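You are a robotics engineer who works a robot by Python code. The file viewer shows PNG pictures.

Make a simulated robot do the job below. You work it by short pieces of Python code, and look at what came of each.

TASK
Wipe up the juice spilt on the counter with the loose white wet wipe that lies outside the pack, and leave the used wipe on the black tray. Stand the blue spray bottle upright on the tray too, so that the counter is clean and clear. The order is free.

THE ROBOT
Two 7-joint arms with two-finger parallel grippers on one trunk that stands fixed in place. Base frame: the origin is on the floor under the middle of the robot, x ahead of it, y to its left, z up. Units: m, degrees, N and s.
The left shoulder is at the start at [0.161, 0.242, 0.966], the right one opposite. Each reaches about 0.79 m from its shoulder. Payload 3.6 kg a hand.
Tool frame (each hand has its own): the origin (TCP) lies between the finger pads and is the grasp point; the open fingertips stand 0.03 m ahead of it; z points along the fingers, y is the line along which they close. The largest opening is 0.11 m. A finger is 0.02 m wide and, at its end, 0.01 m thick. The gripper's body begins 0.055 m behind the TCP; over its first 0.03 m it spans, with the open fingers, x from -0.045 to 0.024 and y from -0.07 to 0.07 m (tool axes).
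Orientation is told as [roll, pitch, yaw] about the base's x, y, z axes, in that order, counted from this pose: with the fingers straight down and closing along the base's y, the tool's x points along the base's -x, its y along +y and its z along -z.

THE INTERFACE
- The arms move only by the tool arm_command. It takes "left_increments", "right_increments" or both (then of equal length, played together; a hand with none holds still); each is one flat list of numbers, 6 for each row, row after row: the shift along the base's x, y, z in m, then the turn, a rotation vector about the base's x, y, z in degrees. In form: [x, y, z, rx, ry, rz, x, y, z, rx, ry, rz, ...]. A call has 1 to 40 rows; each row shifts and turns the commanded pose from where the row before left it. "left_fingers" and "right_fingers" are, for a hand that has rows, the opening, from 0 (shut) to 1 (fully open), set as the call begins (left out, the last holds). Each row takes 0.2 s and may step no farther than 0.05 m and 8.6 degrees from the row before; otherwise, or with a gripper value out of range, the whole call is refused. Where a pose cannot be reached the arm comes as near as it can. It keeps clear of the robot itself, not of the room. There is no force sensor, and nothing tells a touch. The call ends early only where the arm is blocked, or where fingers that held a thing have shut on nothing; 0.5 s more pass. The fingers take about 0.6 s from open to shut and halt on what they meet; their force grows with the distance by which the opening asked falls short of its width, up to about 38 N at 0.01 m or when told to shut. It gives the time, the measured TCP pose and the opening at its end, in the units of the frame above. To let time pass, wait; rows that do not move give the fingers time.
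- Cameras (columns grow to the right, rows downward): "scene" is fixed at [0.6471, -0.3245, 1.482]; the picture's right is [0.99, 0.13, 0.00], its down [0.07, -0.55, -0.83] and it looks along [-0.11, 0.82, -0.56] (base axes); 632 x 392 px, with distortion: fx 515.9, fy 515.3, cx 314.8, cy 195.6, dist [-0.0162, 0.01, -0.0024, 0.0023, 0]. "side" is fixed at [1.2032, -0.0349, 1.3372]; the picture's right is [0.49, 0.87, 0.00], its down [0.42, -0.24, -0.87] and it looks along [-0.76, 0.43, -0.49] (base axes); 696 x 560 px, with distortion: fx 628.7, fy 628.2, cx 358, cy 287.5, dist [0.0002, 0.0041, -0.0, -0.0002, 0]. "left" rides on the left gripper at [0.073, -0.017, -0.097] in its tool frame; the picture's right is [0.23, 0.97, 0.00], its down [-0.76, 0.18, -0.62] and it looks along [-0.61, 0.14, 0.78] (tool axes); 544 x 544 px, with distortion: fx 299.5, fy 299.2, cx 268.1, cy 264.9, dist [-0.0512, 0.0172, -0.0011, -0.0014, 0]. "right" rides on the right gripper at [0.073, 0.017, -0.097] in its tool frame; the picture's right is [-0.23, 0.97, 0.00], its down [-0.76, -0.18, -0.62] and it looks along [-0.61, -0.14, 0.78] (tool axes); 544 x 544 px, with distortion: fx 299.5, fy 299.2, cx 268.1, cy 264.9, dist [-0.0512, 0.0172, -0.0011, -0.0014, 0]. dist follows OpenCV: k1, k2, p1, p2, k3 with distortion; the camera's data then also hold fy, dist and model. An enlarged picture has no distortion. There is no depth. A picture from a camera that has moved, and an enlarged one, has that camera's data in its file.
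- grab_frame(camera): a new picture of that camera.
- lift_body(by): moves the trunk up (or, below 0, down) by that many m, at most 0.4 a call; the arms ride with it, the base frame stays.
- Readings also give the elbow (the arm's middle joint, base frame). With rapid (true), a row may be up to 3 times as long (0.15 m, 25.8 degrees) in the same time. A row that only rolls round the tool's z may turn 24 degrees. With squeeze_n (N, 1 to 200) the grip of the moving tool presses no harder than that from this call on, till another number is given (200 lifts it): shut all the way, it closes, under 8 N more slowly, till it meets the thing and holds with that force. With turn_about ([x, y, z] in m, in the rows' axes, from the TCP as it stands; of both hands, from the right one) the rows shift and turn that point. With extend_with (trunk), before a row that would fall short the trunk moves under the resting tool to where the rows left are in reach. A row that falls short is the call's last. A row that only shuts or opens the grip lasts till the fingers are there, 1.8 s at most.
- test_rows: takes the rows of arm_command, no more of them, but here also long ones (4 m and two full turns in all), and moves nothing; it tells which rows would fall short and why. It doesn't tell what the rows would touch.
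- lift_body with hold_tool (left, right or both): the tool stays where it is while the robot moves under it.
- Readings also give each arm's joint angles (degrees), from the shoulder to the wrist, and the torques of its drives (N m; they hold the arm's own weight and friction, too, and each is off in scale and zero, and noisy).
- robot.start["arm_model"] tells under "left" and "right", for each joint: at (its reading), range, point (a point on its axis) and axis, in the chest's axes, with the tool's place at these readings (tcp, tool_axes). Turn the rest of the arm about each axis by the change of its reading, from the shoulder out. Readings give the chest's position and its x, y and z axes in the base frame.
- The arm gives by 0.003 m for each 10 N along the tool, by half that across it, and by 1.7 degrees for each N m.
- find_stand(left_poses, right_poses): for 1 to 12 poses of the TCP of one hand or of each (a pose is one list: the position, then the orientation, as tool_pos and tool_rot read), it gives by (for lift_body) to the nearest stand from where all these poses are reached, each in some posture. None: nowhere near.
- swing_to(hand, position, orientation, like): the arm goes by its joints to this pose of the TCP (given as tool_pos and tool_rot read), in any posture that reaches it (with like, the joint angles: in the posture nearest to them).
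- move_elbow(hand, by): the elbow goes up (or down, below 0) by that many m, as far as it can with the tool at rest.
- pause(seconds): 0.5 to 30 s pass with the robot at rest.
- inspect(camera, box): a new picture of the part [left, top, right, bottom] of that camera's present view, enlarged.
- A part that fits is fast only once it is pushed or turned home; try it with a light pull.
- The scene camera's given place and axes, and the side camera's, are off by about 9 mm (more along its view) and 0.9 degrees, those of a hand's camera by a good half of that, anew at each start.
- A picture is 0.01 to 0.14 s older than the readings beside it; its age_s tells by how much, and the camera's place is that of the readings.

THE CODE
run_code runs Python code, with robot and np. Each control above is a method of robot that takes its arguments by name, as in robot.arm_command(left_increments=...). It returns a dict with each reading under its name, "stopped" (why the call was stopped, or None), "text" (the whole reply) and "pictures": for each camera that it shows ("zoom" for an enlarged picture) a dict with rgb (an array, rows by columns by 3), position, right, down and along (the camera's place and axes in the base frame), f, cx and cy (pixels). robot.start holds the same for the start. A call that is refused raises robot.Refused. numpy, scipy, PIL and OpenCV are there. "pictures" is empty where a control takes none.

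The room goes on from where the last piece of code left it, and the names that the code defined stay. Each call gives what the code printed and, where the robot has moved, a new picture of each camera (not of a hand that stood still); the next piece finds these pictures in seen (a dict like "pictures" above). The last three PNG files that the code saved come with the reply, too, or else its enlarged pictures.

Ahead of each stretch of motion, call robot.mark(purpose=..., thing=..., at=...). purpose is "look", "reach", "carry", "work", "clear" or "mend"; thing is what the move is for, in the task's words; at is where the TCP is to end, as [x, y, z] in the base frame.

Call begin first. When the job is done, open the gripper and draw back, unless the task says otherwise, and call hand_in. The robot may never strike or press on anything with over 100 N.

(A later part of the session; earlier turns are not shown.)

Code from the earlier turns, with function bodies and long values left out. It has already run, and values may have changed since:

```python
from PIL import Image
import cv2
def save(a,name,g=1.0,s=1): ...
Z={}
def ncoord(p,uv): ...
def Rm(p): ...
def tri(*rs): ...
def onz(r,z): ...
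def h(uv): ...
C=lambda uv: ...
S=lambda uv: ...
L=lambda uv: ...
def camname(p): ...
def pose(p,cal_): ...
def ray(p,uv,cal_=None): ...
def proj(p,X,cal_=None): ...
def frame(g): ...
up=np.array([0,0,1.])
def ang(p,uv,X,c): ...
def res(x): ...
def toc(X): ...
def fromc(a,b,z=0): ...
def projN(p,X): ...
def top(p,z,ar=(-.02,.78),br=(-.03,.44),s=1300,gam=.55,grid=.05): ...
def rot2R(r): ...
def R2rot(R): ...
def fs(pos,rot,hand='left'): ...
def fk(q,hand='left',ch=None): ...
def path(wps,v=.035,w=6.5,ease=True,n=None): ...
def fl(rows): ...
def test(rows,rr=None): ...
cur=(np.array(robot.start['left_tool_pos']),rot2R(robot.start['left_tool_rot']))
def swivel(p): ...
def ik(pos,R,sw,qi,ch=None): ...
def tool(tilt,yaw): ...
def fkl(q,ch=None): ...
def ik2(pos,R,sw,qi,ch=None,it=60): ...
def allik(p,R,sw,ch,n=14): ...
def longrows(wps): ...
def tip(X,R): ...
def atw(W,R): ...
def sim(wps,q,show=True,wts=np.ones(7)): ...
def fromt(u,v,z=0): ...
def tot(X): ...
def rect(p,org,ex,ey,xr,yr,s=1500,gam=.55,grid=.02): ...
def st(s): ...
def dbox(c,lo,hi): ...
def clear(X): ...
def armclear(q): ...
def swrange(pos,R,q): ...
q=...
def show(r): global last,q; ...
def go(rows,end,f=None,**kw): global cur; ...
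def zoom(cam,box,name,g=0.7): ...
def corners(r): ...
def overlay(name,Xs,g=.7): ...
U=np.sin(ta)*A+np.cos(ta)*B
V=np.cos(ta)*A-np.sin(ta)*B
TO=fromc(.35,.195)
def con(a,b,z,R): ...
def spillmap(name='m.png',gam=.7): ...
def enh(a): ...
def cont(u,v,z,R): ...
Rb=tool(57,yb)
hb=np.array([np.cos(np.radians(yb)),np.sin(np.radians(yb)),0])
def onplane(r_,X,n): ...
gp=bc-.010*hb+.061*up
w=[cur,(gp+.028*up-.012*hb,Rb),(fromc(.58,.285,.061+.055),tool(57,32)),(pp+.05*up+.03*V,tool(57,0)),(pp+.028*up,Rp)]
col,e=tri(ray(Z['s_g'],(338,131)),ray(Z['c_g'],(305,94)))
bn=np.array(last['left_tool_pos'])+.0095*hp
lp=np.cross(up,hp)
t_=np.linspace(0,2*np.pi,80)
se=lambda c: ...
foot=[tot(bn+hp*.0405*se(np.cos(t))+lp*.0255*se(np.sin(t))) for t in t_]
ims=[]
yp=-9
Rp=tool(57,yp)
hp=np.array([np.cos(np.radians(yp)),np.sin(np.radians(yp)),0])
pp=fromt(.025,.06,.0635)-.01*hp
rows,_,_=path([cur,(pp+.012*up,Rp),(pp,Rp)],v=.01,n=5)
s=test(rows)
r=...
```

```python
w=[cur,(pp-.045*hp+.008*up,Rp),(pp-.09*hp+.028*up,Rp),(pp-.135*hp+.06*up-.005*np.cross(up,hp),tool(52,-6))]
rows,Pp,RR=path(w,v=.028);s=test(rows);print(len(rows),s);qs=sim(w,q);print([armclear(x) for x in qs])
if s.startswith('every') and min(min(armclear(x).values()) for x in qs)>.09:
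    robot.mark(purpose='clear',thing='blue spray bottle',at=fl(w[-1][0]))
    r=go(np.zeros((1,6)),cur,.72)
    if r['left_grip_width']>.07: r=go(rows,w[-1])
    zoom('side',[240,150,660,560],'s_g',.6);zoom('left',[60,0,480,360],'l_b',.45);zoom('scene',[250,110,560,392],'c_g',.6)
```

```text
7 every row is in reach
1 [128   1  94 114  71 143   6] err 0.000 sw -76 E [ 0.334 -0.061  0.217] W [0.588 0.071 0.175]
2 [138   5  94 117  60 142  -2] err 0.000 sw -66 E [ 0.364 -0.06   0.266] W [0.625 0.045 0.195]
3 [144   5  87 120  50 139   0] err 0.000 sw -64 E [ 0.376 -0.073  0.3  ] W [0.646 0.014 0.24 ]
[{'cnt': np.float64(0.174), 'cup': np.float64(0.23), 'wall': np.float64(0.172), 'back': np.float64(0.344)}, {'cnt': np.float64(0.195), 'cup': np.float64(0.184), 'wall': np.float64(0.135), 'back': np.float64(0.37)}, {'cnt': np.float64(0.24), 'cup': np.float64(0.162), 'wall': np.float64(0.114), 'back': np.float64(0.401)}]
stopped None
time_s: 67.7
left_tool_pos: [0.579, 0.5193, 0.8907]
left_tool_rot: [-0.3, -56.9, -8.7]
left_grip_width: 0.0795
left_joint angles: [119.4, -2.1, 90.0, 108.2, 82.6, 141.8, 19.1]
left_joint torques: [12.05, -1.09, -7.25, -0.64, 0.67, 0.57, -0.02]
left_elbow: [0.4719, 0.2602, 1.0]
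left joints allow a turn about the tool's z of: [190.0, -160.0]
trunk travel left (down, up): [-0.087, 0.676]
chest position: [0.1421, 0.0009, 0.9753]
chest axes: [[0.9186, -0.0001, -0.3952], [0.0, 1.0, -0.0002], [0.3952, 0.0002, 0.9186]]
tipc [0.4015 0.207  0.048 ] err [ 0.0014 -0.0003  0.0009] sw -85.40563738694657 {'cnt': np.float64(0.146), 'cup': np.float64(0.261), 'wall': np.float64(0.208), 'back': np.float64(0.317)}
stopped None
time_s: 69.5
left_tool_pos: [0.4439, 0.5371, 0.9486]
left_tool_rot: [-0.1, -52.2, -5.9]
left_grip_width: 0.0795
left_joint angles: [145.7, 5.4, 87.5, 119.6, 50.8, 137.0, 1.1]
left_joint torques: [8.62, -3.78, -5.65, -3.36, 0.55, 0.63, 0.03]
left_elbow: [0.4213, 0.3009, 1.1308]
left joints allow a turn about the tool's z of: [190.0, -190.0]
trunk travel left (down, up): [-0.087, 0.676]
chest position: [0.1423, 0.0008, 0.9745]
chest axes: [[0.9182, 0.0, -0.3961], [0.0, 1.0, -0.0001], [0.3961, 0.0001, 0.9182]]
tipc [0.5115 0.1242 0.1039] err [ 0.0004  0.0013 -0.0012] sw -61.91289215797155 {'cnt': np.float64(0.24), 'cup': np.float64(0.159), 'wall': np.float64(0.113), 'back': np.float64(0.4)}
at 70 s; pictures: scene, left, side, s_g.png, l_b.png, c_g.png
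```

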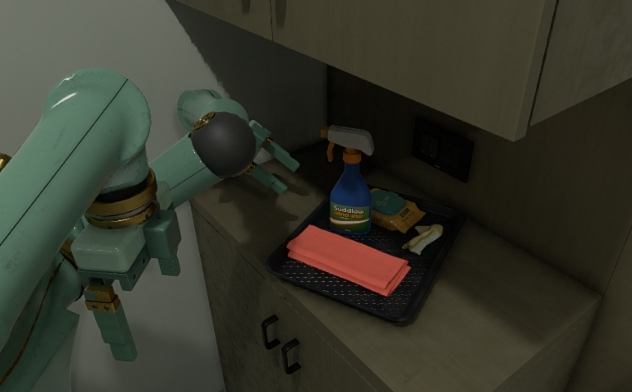

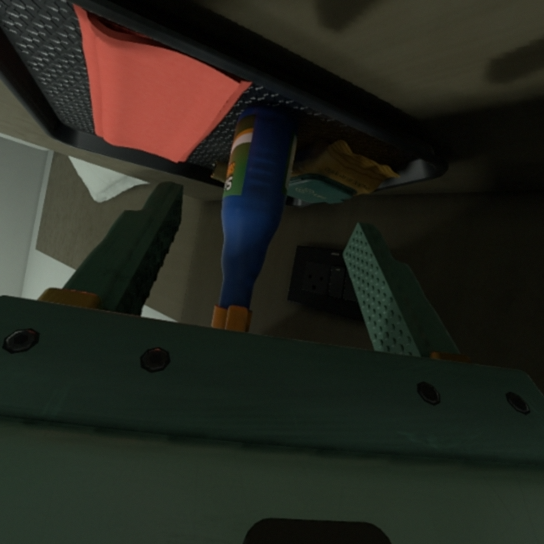

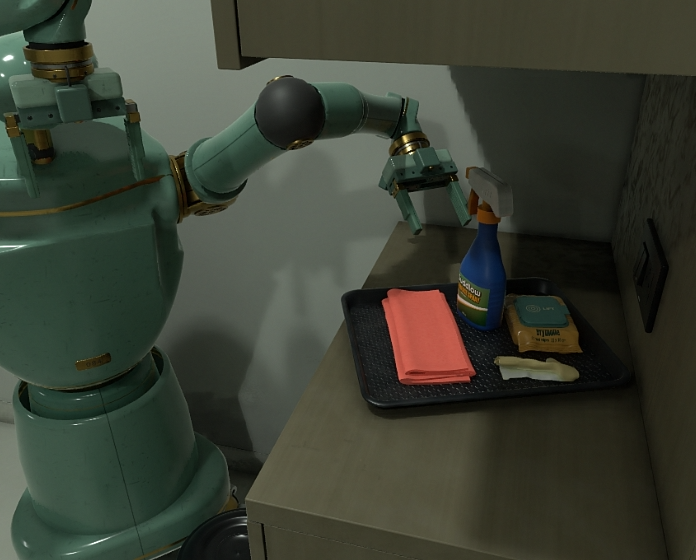

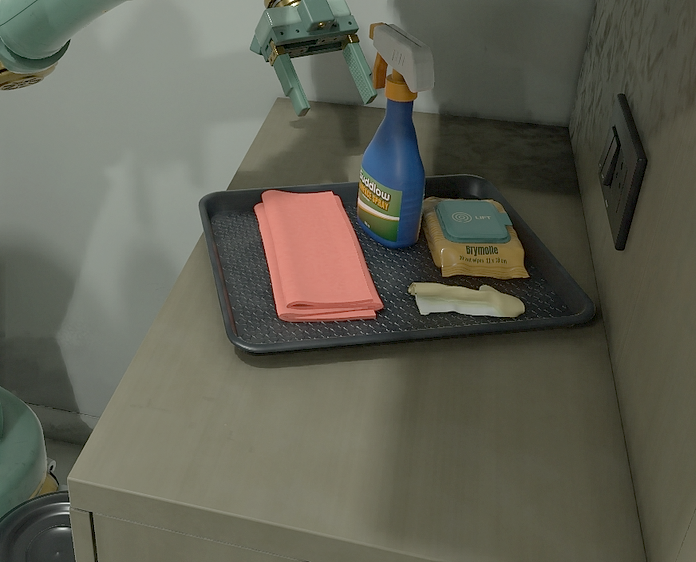

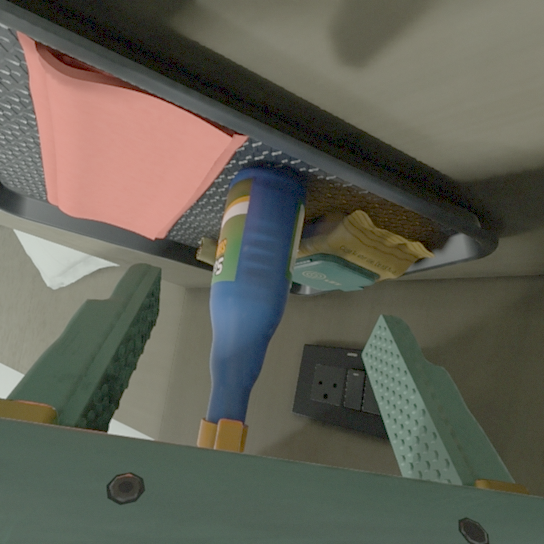

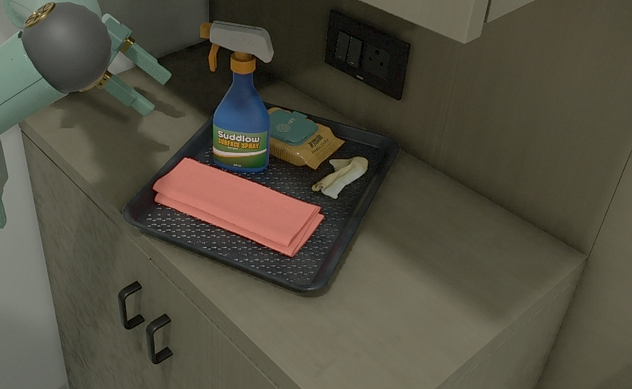

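```python
col,e=tri(ray(Z['s_g'],(401,89)),ray(Z['c_g'],(243,64)));print(tot(col),e)
zoom('side',[250,400,560,560],'s_fin',.75);zoom('scene',[350,270,610,392],'c_fin',.7)
```

```text
[0.0252 0.0592 0.1727] [0.0003 0.0003]
at 70 s; pictures: s_fin.png, c_fin.png
```

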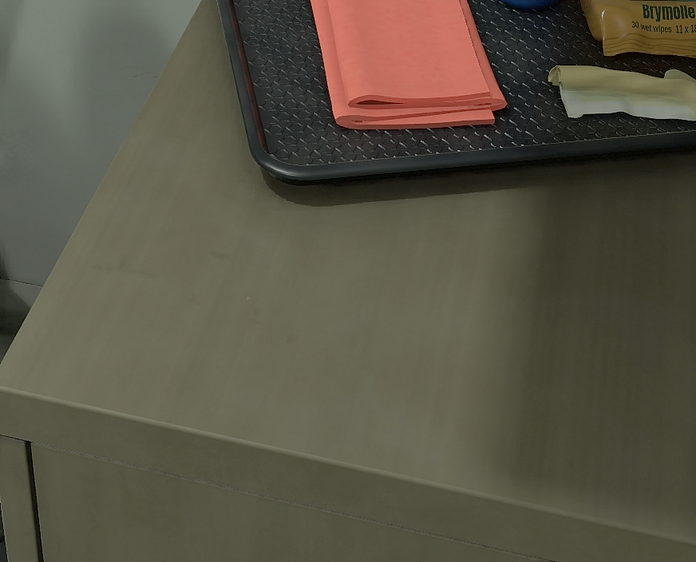

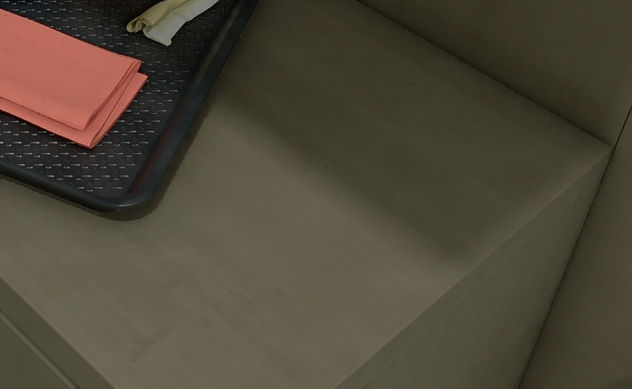

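Request:
hand_in()

```text
Handed in.
```

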